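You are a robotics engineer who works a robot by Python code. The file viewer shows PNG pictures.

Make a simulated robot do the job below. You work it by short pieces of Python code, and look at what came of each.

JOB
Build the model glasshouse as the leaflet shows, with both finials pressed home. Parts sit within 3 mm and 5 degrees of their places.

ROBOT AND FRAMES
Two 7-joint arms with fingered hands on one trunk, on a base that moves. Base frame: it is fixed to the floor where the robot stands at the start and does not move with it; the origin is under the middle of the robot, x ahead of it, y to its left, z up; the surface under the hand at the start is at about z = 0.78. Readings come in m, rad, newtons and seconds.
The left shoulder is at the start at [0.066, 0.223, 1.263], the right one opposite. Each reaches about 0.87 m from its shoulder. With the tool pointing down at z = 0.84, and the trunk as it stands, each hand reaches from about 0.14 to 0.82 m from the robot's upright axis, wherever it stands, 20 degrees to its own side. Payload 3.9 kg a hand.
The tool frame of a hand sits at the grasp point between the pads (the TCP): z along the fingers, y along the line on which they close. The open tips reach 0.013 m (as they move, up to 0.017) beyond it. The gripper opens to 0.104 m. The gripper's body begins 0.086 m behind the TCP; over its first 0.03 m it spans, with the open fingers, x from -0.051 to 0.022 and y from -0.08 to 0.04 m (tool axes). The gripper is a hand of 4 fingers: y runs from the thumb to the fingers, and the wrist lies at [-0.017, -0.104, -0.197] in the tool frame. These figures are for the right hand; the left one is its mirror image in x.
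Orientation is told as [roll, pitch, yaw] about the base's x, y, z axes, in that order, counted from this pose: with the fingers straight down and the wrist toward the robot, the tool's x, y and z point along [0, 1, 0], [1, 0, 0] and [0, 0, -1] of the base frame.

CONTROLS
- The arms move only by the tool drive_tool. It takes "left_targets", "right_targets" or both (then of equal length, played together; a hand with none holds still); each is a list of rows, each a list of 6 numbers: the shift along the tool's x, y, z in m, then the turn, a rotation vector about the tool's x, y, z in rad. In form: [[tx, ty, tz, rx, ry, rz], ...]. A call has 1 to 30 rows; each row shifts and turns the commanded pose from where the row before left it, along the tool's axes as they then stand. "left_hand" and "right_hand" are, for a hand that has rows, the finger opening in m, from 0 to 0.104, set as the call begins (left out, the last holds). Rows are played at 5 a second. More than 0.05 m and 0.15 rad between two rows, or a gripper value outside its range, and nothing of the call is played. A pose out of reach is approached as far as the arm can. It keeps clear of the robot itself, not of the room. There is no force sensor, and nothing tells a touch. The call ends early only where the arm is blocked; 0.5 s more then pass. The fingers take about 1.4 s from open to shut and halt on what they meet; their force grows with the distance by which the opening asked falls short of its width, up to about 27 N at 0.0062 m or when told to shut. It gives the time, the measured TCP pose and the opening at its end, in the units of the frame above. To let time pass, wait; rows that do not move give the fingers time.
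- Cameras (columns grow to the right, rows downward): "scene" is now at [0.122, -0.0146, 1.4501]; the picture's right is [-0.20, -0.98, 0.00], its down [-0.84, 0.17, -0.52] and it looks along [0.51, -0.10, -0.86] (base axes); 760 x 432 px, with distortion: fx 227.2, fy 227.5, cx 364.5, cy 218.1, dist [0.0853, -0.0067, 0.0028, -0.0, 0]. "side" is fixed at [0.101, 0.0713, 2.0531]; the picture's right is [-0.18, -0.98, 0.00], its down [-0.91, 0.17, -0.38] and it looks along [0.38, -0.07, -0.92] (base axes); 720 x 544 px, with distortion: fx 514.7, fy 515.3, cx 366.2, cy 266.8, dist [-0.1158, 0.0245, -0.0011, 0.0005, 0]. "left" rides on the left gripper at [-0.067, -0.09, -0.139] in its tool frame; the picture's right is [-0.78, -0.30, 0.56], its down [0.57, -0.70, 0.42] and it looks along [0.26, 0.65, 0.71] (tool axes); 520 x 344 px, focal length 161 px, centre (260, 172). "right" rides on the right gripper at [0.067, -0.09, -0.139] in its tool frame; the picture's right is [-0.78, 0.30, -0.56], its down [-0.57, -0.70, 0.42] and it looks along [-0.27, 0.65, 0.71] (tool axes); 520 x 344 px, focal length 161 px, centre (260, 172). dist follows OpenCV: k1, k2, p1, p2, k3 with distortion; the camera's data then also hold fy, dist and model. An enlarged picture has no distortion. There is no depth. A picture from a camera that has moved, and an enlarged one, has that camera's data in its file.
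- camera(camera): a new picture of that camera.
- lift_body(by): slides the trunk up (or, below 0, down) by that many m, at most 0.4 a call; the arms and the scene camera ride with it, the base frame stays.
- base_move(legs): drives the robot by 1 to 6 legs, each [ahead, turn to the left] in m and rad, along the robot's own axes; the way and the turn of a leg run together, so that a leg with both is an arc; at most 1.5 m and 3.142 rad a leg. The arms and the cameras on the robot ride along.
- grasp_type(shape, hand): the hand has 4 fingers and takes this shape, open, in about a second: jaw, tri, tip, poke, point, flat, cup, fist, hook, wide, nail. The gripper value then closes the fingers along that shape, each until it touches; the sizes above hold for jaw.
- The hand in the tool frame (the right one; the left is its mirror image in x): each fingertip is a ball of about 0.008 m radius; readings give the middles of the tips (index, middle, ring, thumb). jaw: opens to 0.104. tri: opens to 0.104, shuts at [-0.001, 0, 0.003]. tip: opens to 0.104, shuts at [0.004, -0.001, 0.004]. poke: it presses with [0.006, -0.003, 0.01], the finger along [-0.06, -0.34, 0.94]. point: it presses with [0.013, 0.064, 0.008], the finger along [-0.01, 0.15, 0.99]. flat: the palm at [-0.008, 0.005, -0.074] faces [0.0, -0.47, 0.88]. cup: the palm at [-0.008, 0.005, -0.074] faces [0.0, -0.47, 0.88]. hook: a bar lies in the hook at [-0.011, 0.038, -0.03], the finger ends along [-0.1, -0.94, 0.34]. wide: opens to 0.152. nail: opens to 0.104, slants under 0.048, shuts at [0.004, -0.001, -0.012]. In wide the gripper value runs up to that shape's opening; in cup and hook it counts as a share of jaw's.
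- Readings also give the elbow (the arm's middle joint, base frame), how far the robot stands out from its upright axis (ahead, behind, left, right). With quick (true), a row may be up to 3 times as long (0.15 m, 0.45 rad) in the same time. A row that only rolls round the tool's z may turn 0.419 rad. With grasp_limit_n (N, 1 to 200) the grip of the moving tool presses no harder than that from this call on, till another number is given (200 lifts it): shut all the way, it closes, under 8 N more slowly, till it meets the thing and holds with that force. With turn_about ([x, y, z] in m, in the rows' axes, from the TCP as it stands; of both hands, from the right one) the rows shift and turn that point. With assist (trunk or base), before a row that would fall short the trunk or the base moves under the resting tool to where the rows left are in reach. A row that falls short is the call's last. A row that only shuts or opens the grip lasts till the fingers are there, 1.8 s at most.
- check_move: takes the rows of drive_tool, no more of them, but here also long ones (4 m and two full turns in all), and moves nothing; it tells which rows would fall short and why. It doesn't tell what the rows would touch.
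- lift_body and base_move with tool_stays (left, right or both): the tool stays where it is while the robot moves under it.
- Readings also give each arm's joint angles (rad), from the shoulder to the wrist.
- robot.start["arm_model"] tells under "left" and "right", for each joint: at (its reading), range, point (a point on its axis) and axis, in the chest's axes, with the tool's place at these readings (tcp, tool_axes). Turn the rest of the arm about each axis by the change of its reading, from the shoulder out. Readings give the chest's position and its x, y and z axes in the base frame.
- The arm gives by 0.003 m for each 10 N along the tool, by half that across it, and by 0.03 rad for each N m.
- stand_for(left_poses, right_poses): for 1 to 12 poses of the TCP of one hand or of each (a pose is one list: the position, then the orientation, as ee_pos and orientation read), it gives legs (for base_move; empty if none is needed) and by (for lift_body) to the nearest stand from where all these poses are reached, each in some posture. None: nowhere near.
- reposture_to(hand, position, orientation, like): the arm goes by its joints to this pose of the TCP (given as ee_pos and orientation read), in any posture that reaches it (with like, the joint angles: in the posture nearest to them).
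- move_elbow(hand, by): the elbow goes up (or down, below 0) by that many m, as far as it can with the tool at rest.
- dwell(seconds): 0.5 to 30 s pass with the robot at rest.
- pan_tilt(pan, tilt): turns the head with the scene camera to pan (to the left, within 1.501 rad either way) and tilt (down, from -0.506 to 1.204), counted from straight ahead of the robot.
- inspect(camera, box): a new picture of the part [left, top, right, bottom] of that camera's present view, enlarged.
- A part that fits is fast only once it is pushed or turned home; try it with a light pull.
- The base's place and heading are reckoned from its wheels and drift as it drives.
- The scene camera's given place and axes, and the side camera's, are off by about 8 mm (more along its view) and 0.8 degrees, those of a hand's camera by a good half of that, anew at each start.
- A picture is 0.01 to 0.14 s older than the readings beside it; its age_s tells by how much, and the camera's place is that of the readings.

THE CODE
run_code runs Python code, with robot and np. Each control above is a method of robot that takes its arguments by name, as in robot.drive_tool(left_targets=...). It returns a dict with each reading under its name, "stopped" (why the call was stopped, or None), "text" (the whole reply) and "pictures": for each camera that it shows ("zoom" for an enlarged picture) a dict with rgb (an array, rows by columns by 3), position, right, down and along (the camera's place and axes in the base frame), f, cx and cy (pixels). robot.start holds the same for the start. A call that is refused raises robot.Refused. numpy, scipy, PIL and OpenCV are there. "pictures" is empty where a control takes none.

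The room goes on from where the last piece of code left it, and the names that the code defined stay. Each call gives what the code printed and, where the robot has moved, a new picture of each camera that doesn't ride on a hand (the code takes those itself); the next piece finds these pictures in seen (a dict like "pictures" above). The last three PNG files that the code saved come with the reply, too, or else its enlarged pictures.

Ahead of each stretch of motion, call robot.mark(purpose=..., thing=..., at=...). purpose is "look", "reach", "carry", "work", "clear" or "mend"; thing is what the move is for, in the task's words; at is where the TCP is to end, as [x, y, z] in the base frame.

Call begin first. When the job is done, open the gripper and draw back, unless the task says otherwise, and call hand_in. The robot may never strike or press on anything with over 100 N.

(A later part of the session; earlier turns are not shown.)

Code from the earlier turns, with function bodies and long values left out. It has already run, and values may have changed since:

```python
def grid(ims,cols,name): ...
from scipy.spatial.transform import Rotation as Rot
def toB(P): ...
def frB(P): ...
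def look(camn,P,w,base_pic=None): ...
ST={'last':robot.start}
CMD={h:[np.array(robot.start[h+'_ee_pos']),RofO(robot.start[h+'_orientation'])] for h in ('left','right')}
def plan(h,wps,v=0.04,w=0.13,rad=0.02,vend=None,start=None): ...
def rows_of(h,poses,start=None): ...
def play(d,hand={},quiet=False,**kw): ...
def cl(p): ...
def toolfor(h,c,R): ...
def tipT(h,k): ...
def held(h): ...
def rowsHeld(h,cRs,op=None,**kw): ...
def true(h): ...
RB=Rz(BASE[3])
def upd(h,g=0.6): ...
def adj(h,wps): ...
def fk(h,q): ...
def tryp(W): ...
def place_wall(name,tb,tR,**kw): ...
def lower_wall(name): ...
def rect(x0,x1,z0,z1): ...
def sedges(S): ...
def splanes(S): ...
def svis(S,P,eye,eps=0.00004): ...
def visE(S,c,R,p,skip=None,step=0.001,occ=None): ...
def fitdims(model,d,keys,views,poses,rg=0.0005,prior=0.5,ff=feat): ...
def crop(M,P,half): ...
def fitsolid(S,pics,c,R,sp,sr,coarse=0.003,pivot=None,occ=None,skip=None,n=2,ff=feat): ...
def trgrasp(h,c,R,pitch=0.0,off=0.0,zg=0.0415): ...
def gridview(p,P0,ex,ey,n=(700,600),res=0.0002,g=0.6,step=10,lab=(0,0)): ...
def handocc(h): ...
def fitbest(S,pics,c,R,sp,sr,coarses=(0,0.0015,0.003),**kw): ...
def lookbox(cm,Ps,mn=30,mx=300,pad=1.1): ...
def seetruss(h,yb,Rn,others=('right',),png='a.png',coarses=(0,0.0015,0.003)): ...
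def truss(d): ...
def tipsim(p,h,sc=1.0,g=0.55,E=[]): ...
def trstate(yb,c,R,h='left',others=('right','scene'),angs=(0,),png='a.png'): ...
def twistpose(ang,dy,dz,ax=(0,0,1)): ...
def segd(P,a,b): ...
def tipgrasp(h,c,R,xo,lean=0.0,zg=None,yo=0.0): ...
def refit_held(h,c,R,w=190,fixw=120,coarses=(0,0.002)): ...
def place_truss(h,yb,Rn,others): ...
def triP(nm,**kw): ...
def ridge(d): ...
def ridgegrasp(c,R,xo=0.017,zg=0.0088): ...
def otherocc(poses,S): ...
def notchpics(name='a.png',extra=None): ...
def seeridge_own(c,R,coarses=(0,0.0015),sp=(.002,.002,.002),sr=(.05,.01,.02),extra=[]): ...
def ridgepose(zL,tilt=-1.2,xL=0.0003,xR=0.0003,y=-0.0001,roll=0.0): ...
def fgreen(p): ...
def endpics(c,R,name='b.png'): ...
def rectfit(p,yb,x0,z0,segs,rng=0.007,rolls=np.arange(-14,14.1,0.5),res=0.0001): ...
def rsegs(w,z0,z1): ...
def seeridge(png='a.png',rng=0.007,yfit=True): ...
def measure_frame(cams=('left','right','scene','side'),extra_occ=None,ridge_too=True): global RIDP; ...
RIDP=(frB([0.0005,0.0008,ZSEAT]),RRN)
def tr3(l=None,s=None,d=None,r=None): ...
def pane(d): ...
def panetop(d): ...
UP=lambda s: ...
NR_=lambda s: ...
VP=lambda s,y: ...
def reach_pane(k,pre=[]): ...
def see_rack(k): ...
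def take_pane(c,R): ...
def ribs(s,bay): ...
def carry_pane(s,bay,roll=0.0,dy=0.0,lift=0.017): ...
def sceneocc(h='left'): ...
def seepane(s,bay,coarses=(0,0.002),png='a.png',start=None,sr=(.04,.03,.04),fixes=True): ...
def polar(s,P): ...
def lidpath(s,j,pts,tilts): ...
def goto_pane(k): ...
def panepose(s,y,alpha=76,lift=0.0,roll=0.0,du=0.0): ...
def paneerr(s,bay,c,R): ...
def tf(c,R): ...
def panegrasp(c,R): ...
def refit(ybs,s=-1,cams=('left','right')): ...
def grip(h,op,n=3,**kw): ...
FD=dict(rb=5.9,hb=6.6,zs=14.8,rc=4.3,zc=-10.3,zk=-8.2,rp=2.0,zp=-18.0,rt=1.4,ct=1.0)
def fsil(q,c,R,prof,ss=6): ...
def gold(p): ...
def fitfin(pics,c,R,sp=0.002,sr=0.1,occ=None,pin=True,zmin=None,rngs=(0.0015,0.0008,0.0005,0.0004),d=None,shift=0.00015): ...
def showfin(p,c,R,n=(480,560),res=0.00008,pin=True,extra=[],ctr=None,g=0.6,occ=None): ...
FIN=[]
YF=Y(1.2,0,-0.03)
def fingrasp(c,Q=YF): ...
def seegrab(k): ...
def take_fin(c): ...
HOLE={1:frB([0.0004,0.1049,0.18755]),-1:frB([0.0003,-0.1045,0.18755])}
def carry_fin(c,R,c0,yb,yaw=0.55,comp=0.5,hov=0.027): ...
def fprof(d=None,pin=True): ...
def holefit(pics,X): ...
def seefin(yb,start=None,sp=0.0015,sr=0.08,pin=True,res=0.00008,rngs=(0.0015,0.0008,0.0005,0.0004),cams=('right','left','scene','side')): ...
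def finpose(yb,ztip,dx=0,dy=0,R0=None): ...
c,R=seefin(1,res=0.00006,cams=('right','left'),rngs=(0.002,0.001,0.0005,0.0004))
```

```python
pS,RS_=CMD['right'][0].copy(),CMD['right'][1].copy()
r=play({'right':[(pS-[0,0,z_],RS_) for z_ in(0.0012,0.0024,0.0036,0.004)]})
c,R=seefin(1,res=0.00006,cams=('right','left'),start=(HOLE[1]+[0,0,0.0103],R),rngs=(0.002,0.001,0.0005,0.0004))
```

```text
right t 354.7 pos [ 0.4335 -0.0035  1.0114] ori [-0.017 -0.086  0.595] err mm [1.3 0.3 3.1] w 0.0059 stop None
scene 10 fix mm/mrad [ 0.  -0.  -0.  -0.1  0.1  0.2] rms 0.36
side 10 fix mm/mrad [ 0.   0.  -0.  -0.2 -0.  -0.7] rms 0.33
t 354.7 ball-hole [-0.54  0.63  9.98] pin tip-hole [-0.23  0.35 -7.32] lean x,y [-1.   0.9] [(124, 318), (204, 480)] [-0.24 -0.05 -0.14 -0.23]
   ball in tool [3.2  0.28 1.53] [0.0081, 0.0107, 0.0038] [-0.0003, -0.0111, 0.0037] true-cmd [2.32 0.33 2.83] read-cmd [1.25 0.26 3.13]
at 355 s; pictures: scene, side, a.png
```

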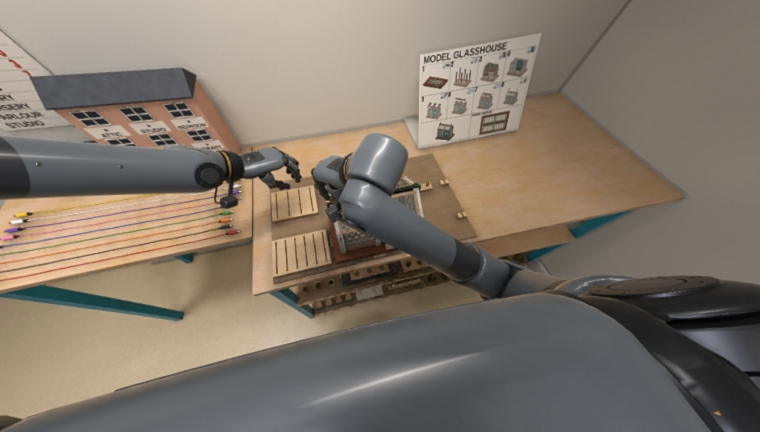

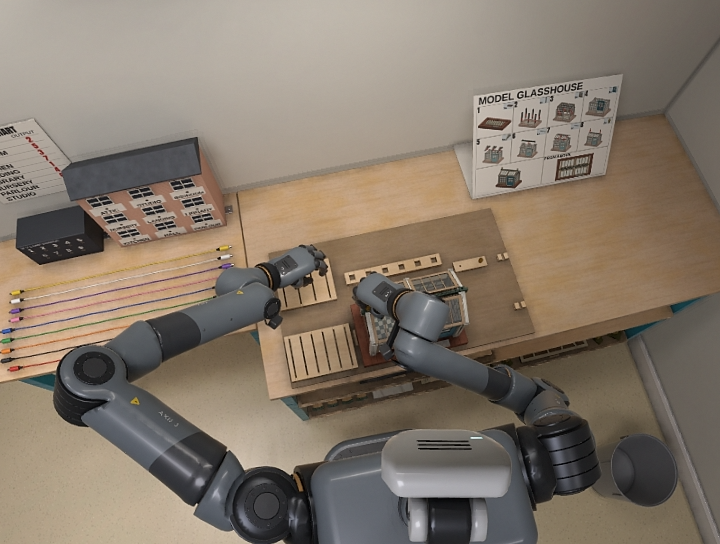

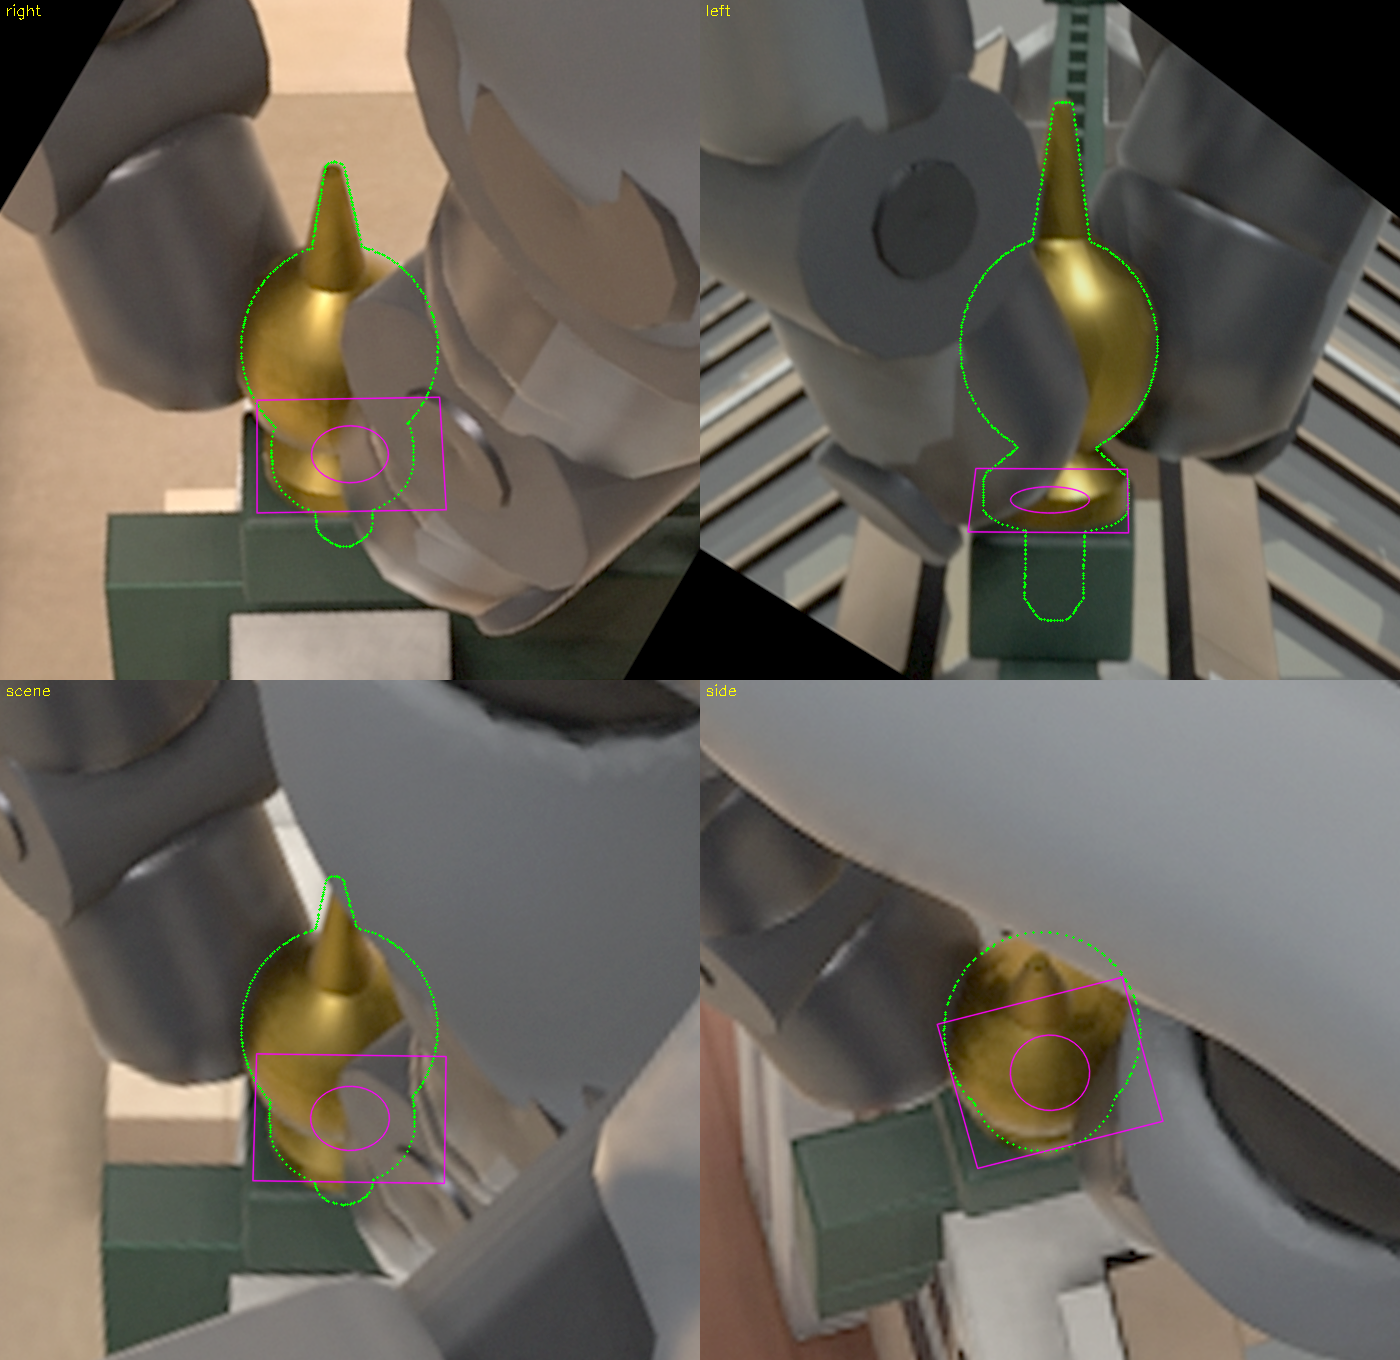

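```python
def blockz(yb):
    """height of the ridge end from the side-on camera"""
    cm='left';c,R=RIDP;X=HOLE[yb]-[0,0,0.006];p=look(cm,X,50 if yb>0 else 40);return p
pB0=blockz(1)
r=play({'right':[(pS-[0,0,z_],RS_) for z_ in(0.0052,0.0058,0.0058)]});print(r['right_fingertips'])
c,R=seefin(1,res=0.00006,cams=('right','left'),start=(HOLE[1]+[0,0,0.0100],R),rngs=(0.002,0.001,0.0005,0.0004))
import shutil;shutil.copy('a.png','b.png')
dz=0.0103+0.0014-(toB(c)[2]-toB(HOLE[1])[2])+(true('right')[0]-CMD['right'][0])[2]-0.0002;print(dz)
p1=CMD['right'][0].copy()
r=play({'right':[(p1+[0,0,dz*k_],RS_) for k_ in(0.4,0.75,1.0)]})
c,R=seefin(1,res=0.00006,cams=('right','left'),rngs=(0.002,0.001,0.0005,0.0004))
```

```text
right t 355.5 pos [ 0.4326 -0.0046  1.012 ] ori [-0.016 -0.092  0.597] err mm [ 0.4 -0.8  5.5] w 0.006 stop None
[[0.0081, 0.0107, 0.0038], [-0.0118, -0.0017, -0.0574], [-0.0304, -0.0041, -0.0645], [-0.0003, -0.0111, 0.0037]]
scene 10 fix mm/mrad [ 0.  -0.  -0.  -0.2  0.2  0.4] rms 0.34
side 11 fix mm/mrad [ 0.   0.  -0.  -0.2  0.   0.1] rms 0.32
t 355.5 ball-hole [-0.42  0.57  9.93] pin tip-hole [-0.06  0.44 -7.36] lean x,y [-1.2  0.4] [(120, 321), (196, 473)] [-0.17 -0.08 -0.08 -0.21]
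   ball in tool [3.23 0.65 1.06] [0.0081, 0.0107, 0.0038] [-0.0003, -0.0111, 0.0037] true-cmd [2.18 0.06 4.09] read-cmd [ 0.35 -0.84  5.53]
0.005651692772922147
right t 356.6 pos [ 0.4333 -0.004   1.0121] ori [-0.02  -0.083  0.598] err mm [ 1.1 -0.2 -0. ] w 0.006 stop None
scene 9 fix mm/mrad [ 0.  -0.  -0.  -0.2  0.1 -0. ] rms 0.34
side 12 fix mm/mrad [ 0.   0.  -0.  -0.2 -0.  -0.3] rms 0.31
t 356.6 ball-hole [-0.34  0.21 10.48] pin tip-hole [-0.11  0.11 -6.82] lean x,y [-0.7  0.3] [(122, 327), (206, 473)] [-0.29  0.04 -0.22 -0.19]
   ball in tool [3.7  0.39 2.21] [0.0081, 0.0107, 0.0038] [-0.0003, -0.0111, 0.0037] true-cmd [ 2.67 -0.58  0.16] read-cmd [ 1.05 -0.24 -0.02]
at 357 s; pictures: scene, side, b.png, a.png
```

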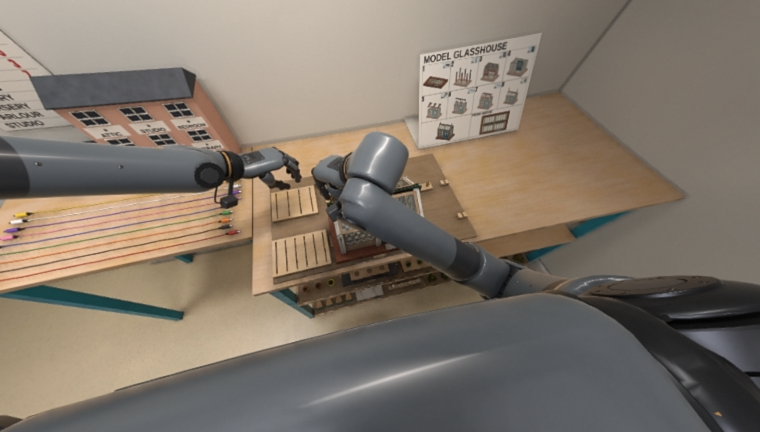

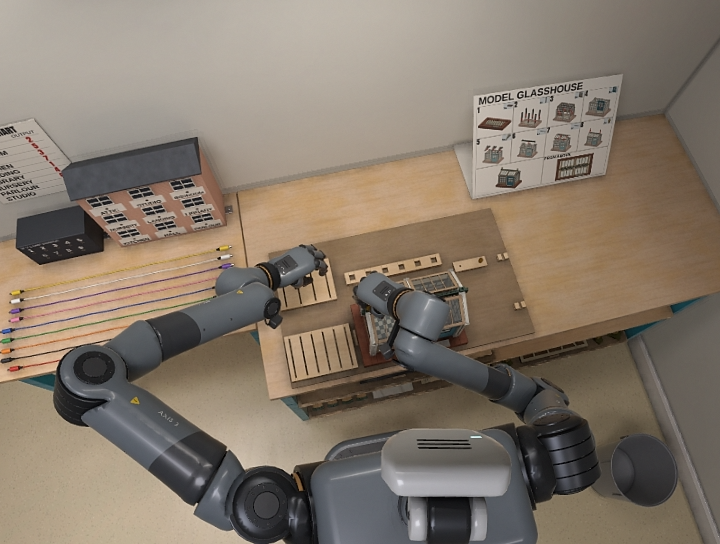

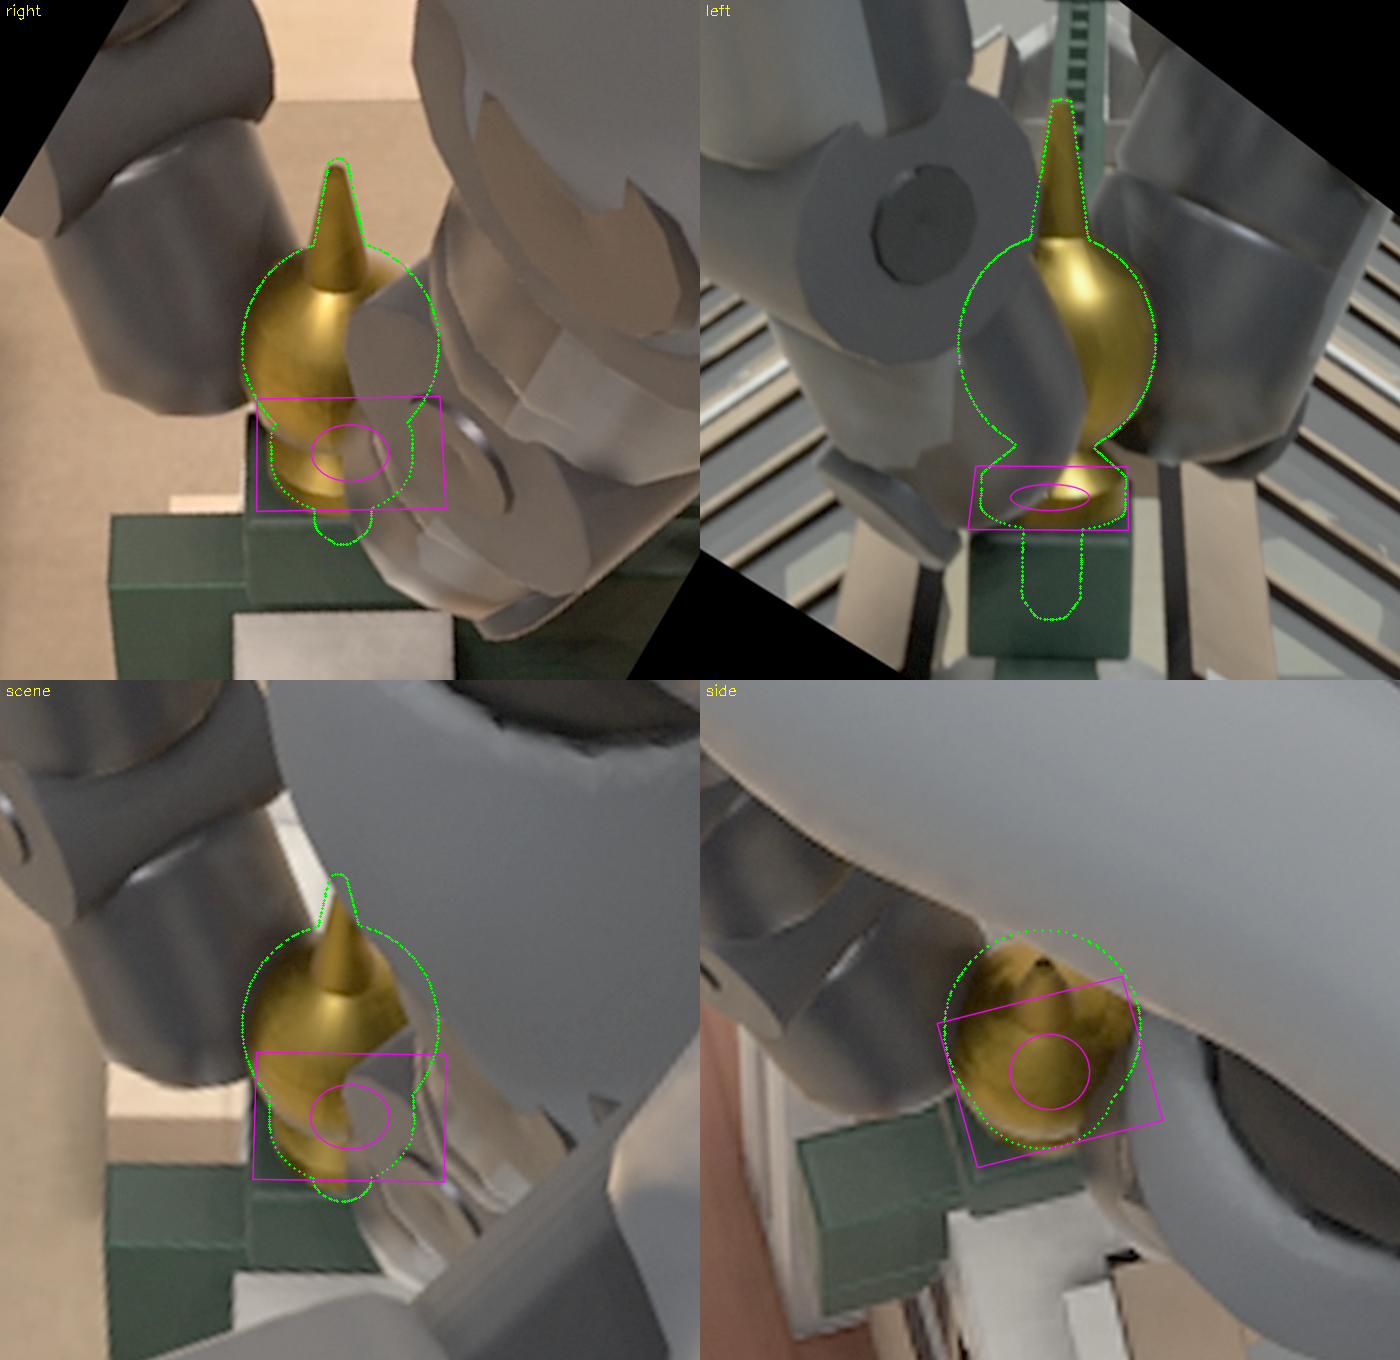

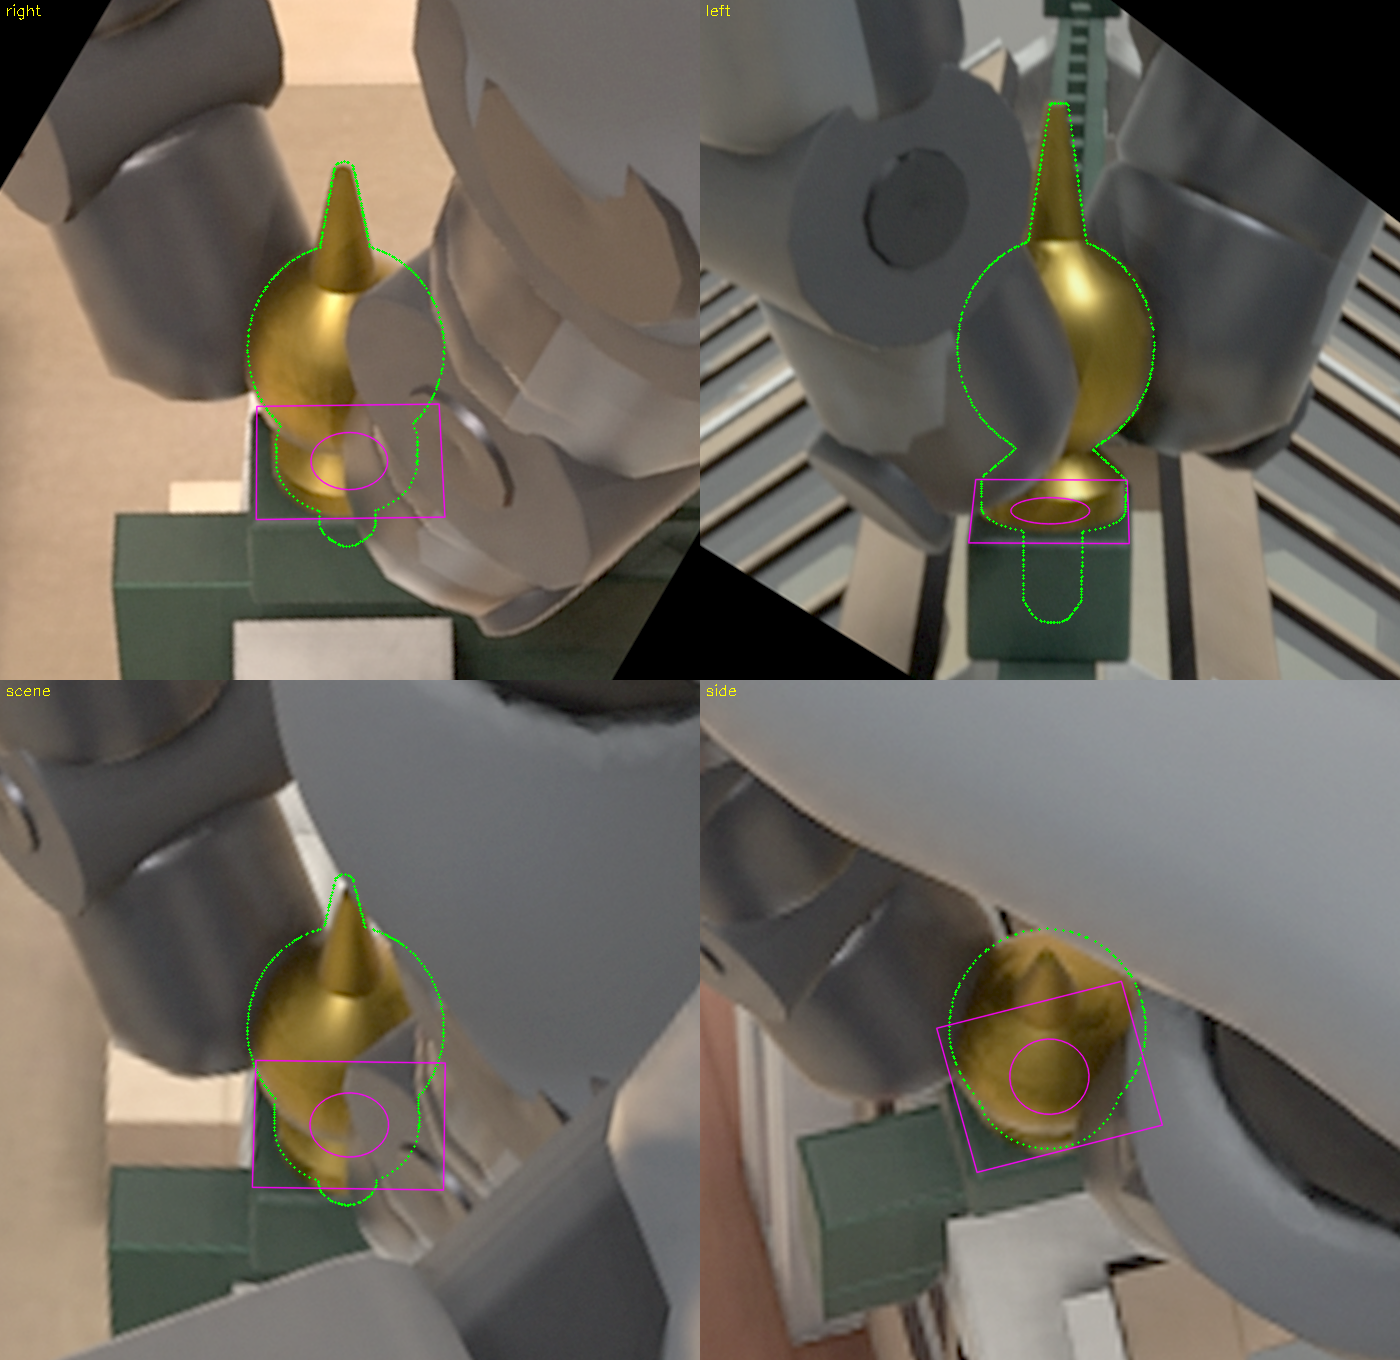

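```python
def sideon(yb,n=(420,640),res=0.00005):
    X=HOLE[yb]+[0,0,0.001];p=look('left',X,56 if yb>0 else 40);q=cl(p);v=q['position']-X;v/=np.linalg.norm(v);ex=np.cross([0,0,1],v);ex/=np.linalg.norm(ex);ey=-np.cross(v,ex)
    return gridview(p,X,ex,ey,n=n,res=res,step=2,g=0.5)
s0=sideon(1);p1=CMD['right'][0].copy();pN=p1.copy()
r=play({'right':[(p1+[0,0,z_],RS_) for z_ in(0.0009,0.0018)]})
c,R=seefin(1,res=0.00006,cams=('right','left'),rngs=(0.002,0.001,0.0005,0.0004))
s1=sideon(1);grid([s0,s1],2,'b.png')
```

```text
right t 357.6 pos [ 0.4333 -0.0045  1.0146] ori [-0.019 -0.086  0.595] err mm [ 1.1 -0.7  0.7] w 0.006 stop None
scene 9 fix mm/mrad [-0.   0.  -0.  -0.3  0.   0.2] rms 0.22
side 13 fix mm/mrad [ 0.   0.  -0.  -0.2 -0.  -0.2] rms 0.33
t 357.6 ball-hole [-1.1   0.37 12.5 ] pin tip-hole [-0.98  0.33 -4.8 ] lean x,y [-0.4  0.2] [(141, 327), (215, 485)] [-0.12  0.03 -0.13 -0.12]
   ball in tool [3.76 0.21 2.2 ] [0.0081, 0.0107, 0.0038] [0.0009, -0.0107, 0.0036] true-cmd [ 2.08 -0.39  0.38] read-cmd [ 1.05 -0.74  0.68]
at 358 s; pictures: scene, side, a.png, b.png
```

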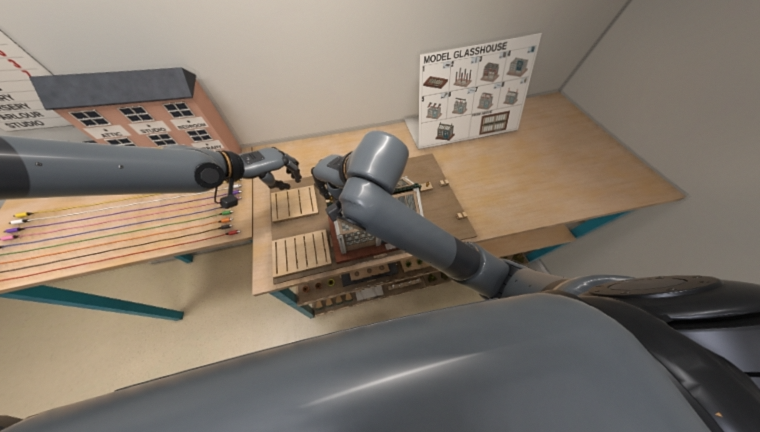

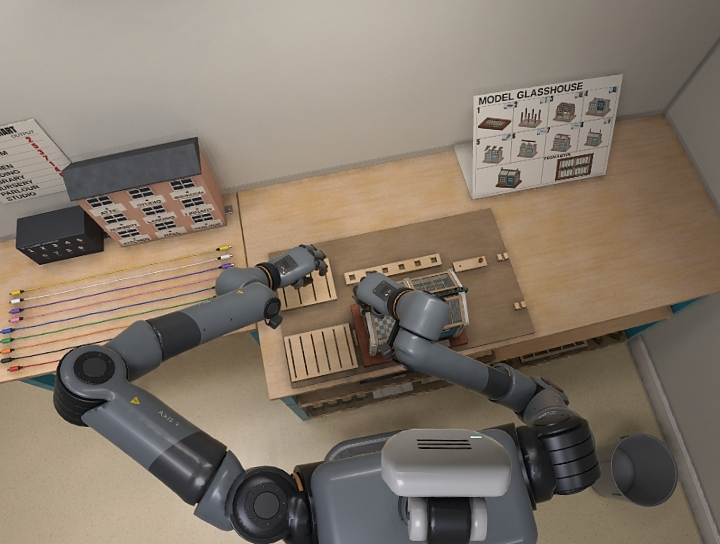

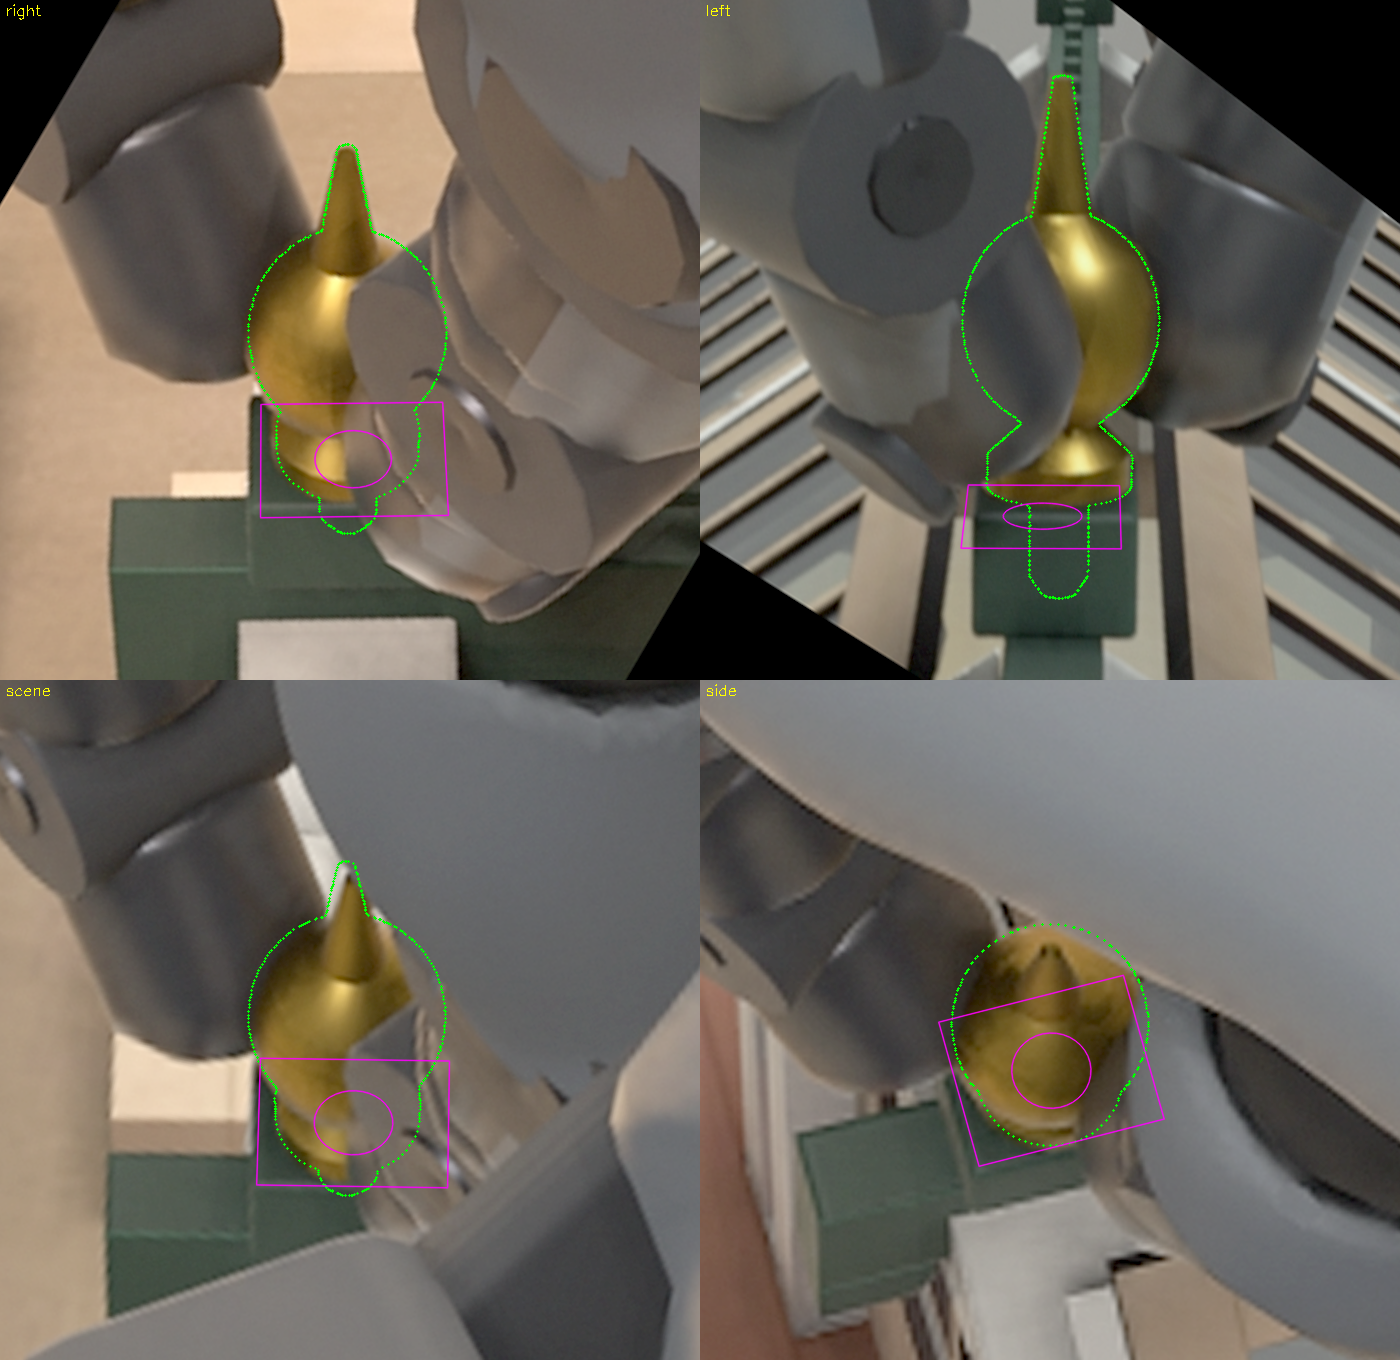

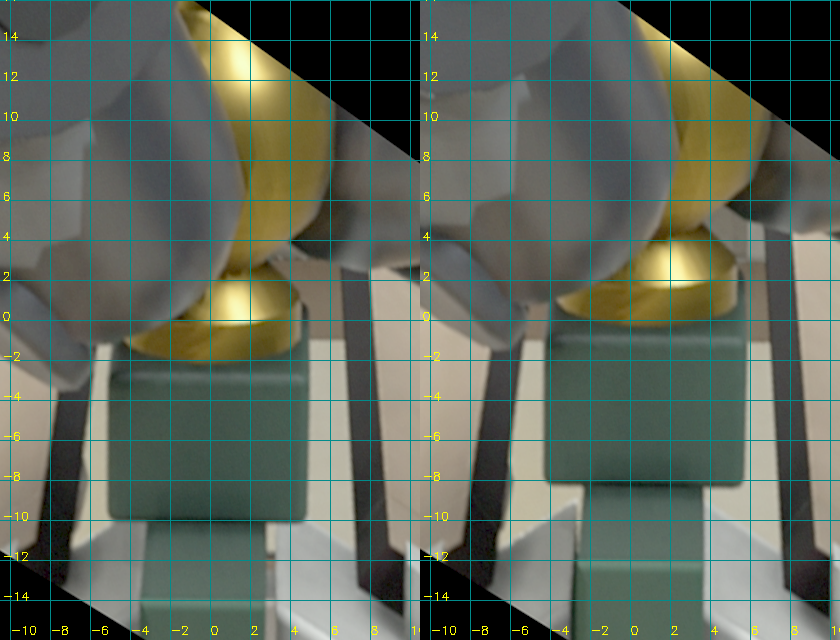

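```python
dx=RB@[0.0004,0,0]
r=play({'right':[(pN+dx+[0,0,z_],RS_) for z_ in(0.0006,-0.0006,-0.0013)]})
c,R=seefin(1,res=0.00006,cams=('right','left'),start=(HOLE[1]+[0,0,0.0102],R),rngs=(0.002,0.001,0.0005,0.0004))
s2=sideon(1);grid([s0,s1,s2],3,'a.png')
```

```text
right t 358.3 pos [ 0.434  -0.0034  1.0125] ori [-0.019 -0.086  0.595] err mm [1.4 0.3 1.7] w 0.006 stop None
scene no checker 7
side 11 fix mm/mrad [-0.   0.  -0.  -0.2  0.1  0.2] rms 0.43
t 358.3 ball-hole [-0.81  0.47 10.3 ] pin tip-hole [-0.51  0.2  -6.99] lean x,y [-1.   0.9] [(130, 329), (199, 475)] [-0.24 -0.04 -0.16 -0.23]
   ball in tool [3.58 0.19 1.8 ] [0.0081, 0.0107, 0.0038] [0.0001, -0.0103, 0.0022] true-cmd [ 1.92 -0.12  0.89] read-cmd [1.36 0.34 1.68]
at 358 s; pictures: scene, side, a.png
```

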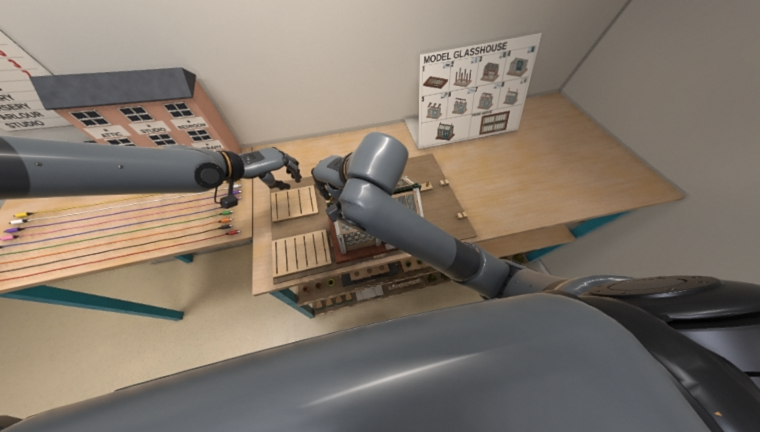

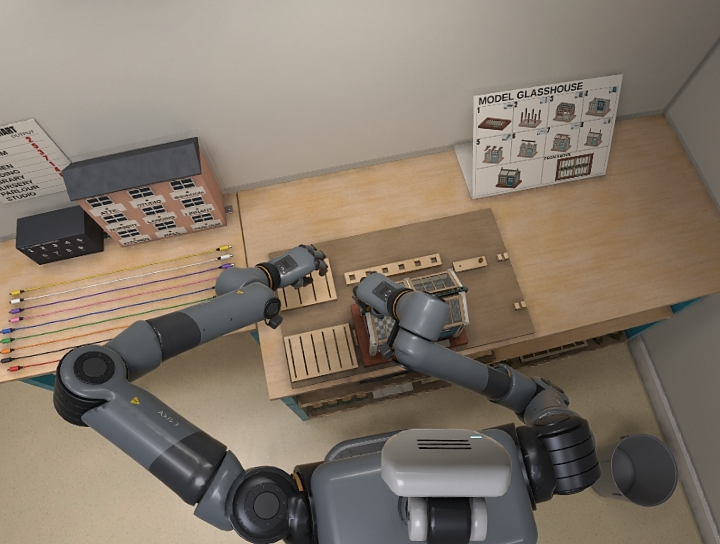

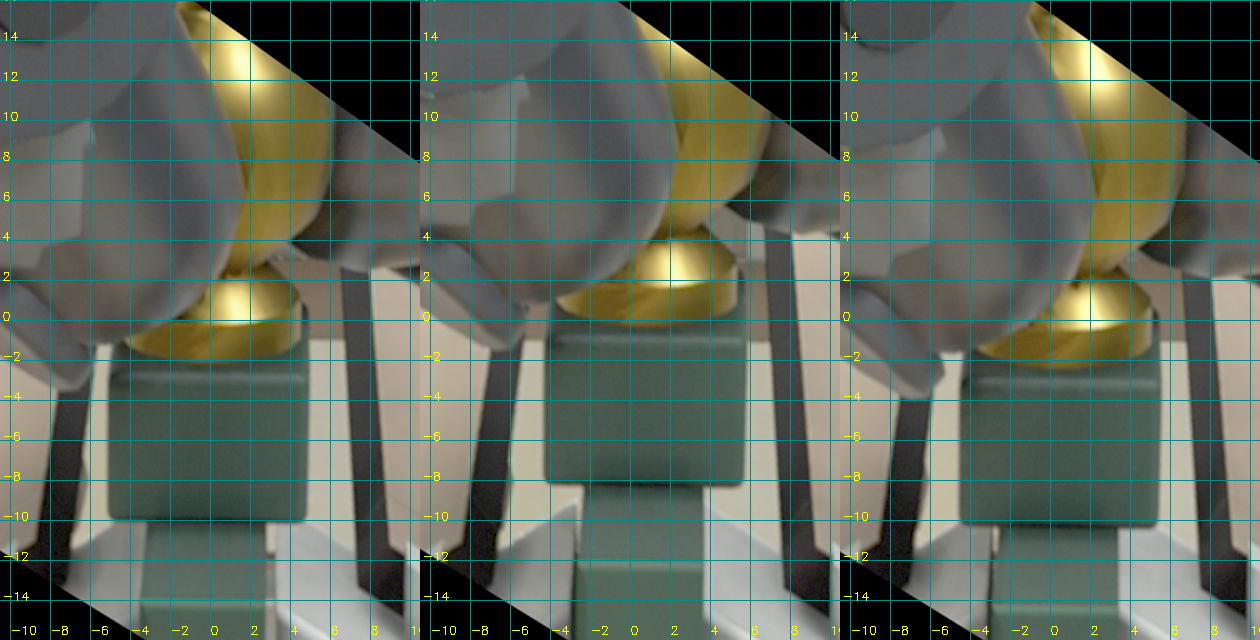

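```python
def letgo(op=0.022,up=0.03):
    p,Q=CMD['right'];robot.mark(purpose='clear',thing='finial',at=(p+[0,0,up]).tolist())
    return play({'right':[(p+[0,0,z_],Q) for z_ in(0.0005,0.0007,0.0007,0.0007)]},{'right':op})
r=letgo();print(r['right_fingertips'])
c,R=seefin(1,res=0.00007,cams=('right','left'),start=(HOLE[1]+[0,0,0.0103],RB.copy()),rngs=(0.002,0.001,0.0005,0.0004))
print([np.round(RB.T@(tipT('right',j)-c)*1e3,1) for j in(0,3)])
```

```text
right t 360.1 pos [ 0.4341 -0.0034  1.0121] ori [-0.019 -0.084  0.597] err mm [1.5 0.3 0.6] w 0.0208 stop None
[[0.008, 0.0189, 0.0038], [-0.0122, -0.0038, -0.0458], [-0.0297, -0.0071, -0.0539], [0.0003, -0.0192, 0.0032]]
scene no checker 7
side 10 fix mm/mrad [-0.   0.  -0.  -0.2  0.  -0.2] rms 0.41
t 360.1 ball-hole [-0.31  0.4  10.27] pin tip-hole [-0.32  0.31 -7.03] lean x,y [0.  0.3] [(253, 334), (315, 463)] [-0.19 -0.17  0.07 -0.37]
   ball in tool [3.37 0.65 1.65] [0.008, 0.0189, 0.0038] [0.0003, -0.0192, 0.0032] true-cmd [ 1.94 -0.25 -0.03] read-cmd [1.46 0.34 0.58]
[array([13.2, 13.6, -0.7]), array([-15.1, -13. ,  -3.1])]
at 360 s; pictures: scene, side, a.png
```

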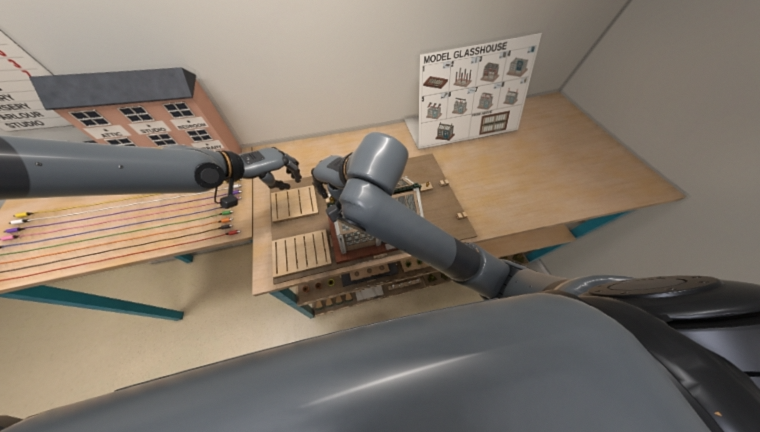

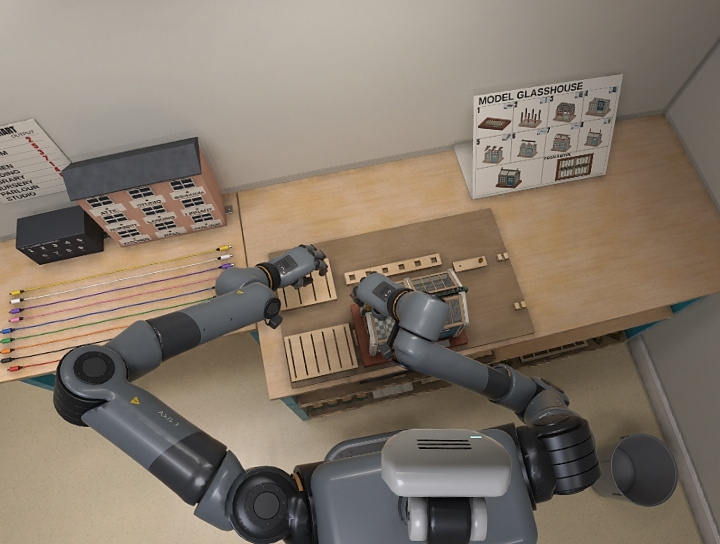

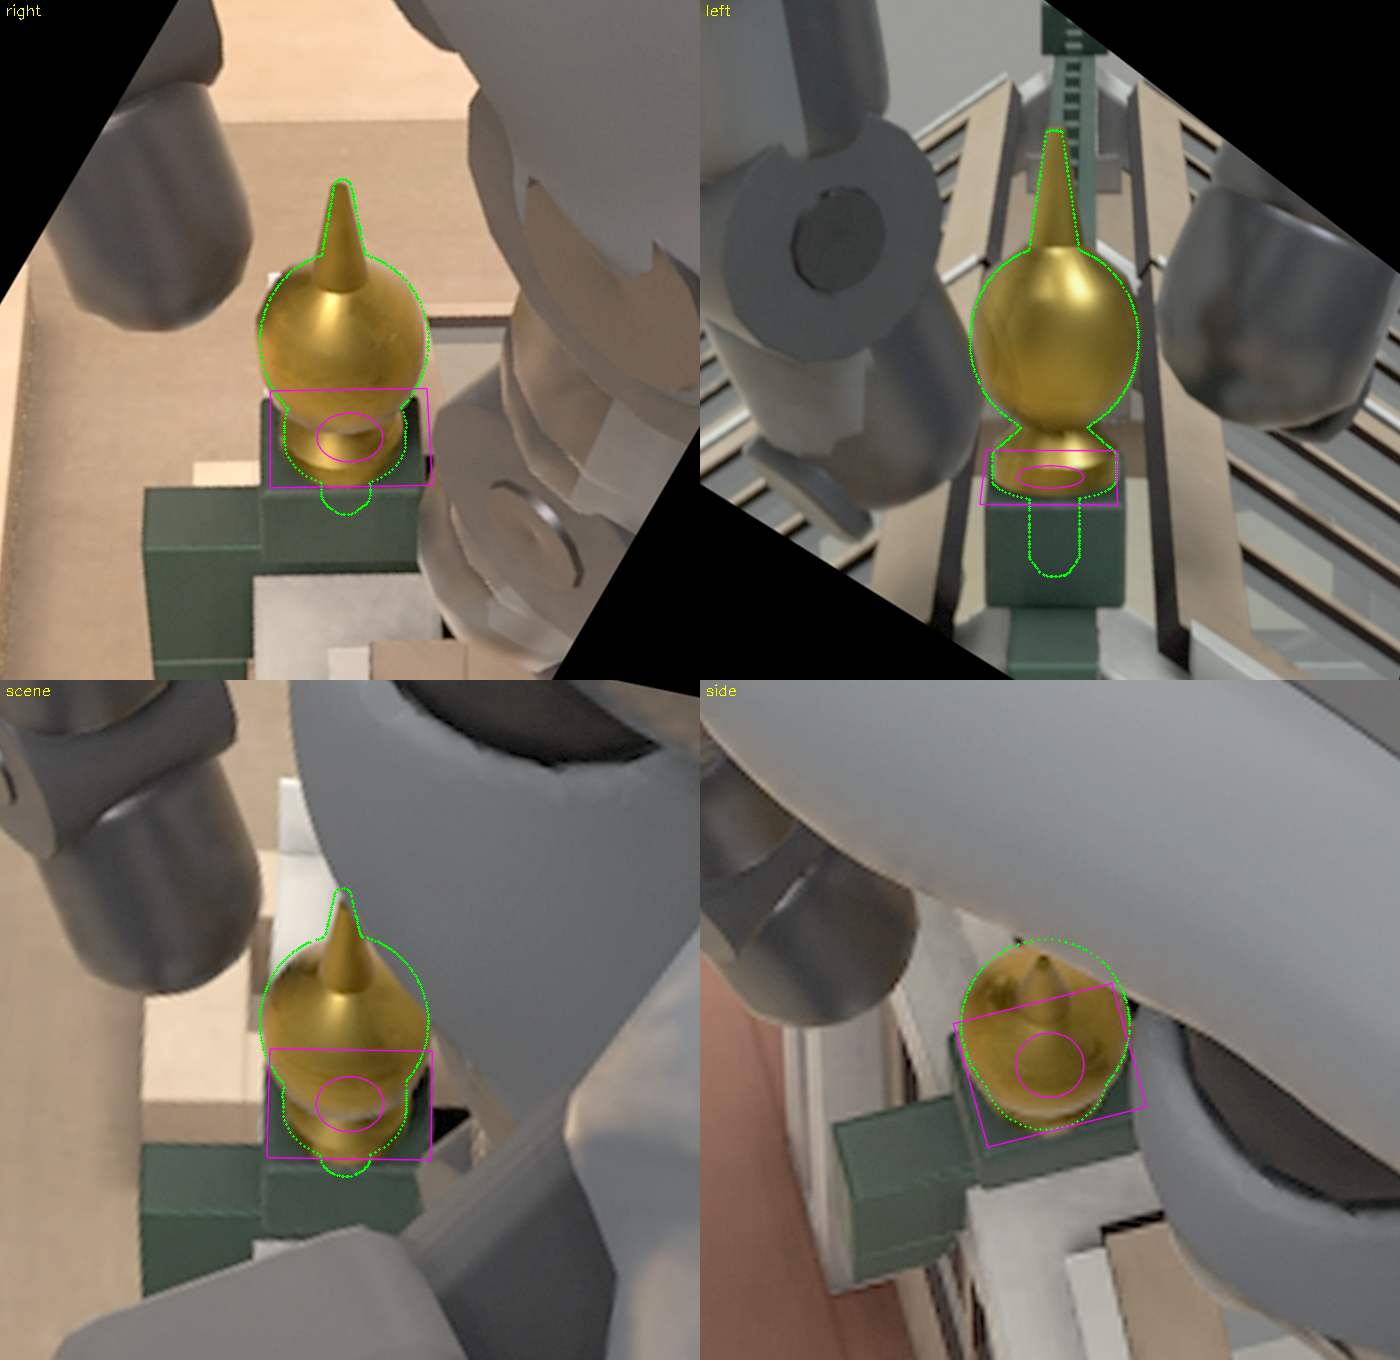

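```python
FIN1=(c,R)
g=fingrasp(FIN[1][0]);upd('right',0.6);t0,R0t=true('right');b=toB(t0);gb=toB(g)
mid=lambda f:R0t@Rot.from_rotvec(Rot.from_matrix(R0t.T@YF).as_rotvec()*f).as_matrix()
W=[(frB([b[0],b[1],0.252]),R0t),(frB([0.075,-0.10,0.24]),mid(0.6)),(frB([gb[0]-0.006,gb[1]+0.012,0.17]),YF),(g+[0,0,0.07],YF),(g+[0,0,0.02],YF)]
ps=plan('right',adj('right',W),v=0.04,w=0.12,rad=0.016);print(np.array([np.round(toB(p_)*1e3) for p_,Q in ps]).tolist())
rr=robot.check_move(right_targets=rows_of('right',ps));print(rr['text'][:40])
if 'every row' in rr['text']:
    robot.mark(purpose='reach',thing='finial',at=g.tolist())
    r=play({'right':ps});upd('right',0.4)
    c,R=seegrab(1)
```

```text
[[-1.0, 102.0, 215.0], [0.0, 101.0, 245.0], [11.0, 70.0, 250.0], [25.0, 33.0, 248.0], [38.0, -4.0, 246.0], [52.0, -41.0, 244.0], [65.0, -78.0, 241.0], [79.0, -113.0, 232.0], [91.0, -145.0, 213.0], [104.0, -177.0, 194.0], [117.0, -209.0, 175.0], [122.0, -221.0, 141.0], [125.0, -226.0, 102.0], [127.0, -230.0, 63.0], [127.0, -230.0, 37.0], [127.0, -230.0, 24.0]]
every row is in reach
right fingertips a
right t 363.9 pos [ 0.5748 -0.3297  0.8356] ori [ 0.001 -0.031  1.246] err mm [ 1.2  0.5 -0.2] w 0.0208 stop None
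right 168 fix mm/mrad [ 0.5  0.9 -0.3 -2.  -0.8 -0.4] rms 0.3
[ 124.3539 -228.9062   -0.2561] [-0.3118 -0.7318  0.0008] [(222, 247), (219, 220), (164, 164)] [ 0.01 -0.13 -0.05 -0.02  0.17  0.02] ball in tool [ 4.2389 -1.3794 23.7637] [0.008, 0.0189, 0.0038] [0.0003, -0.0192, 0.0032]
at 364 s; pictures: scene, side, a.png
```

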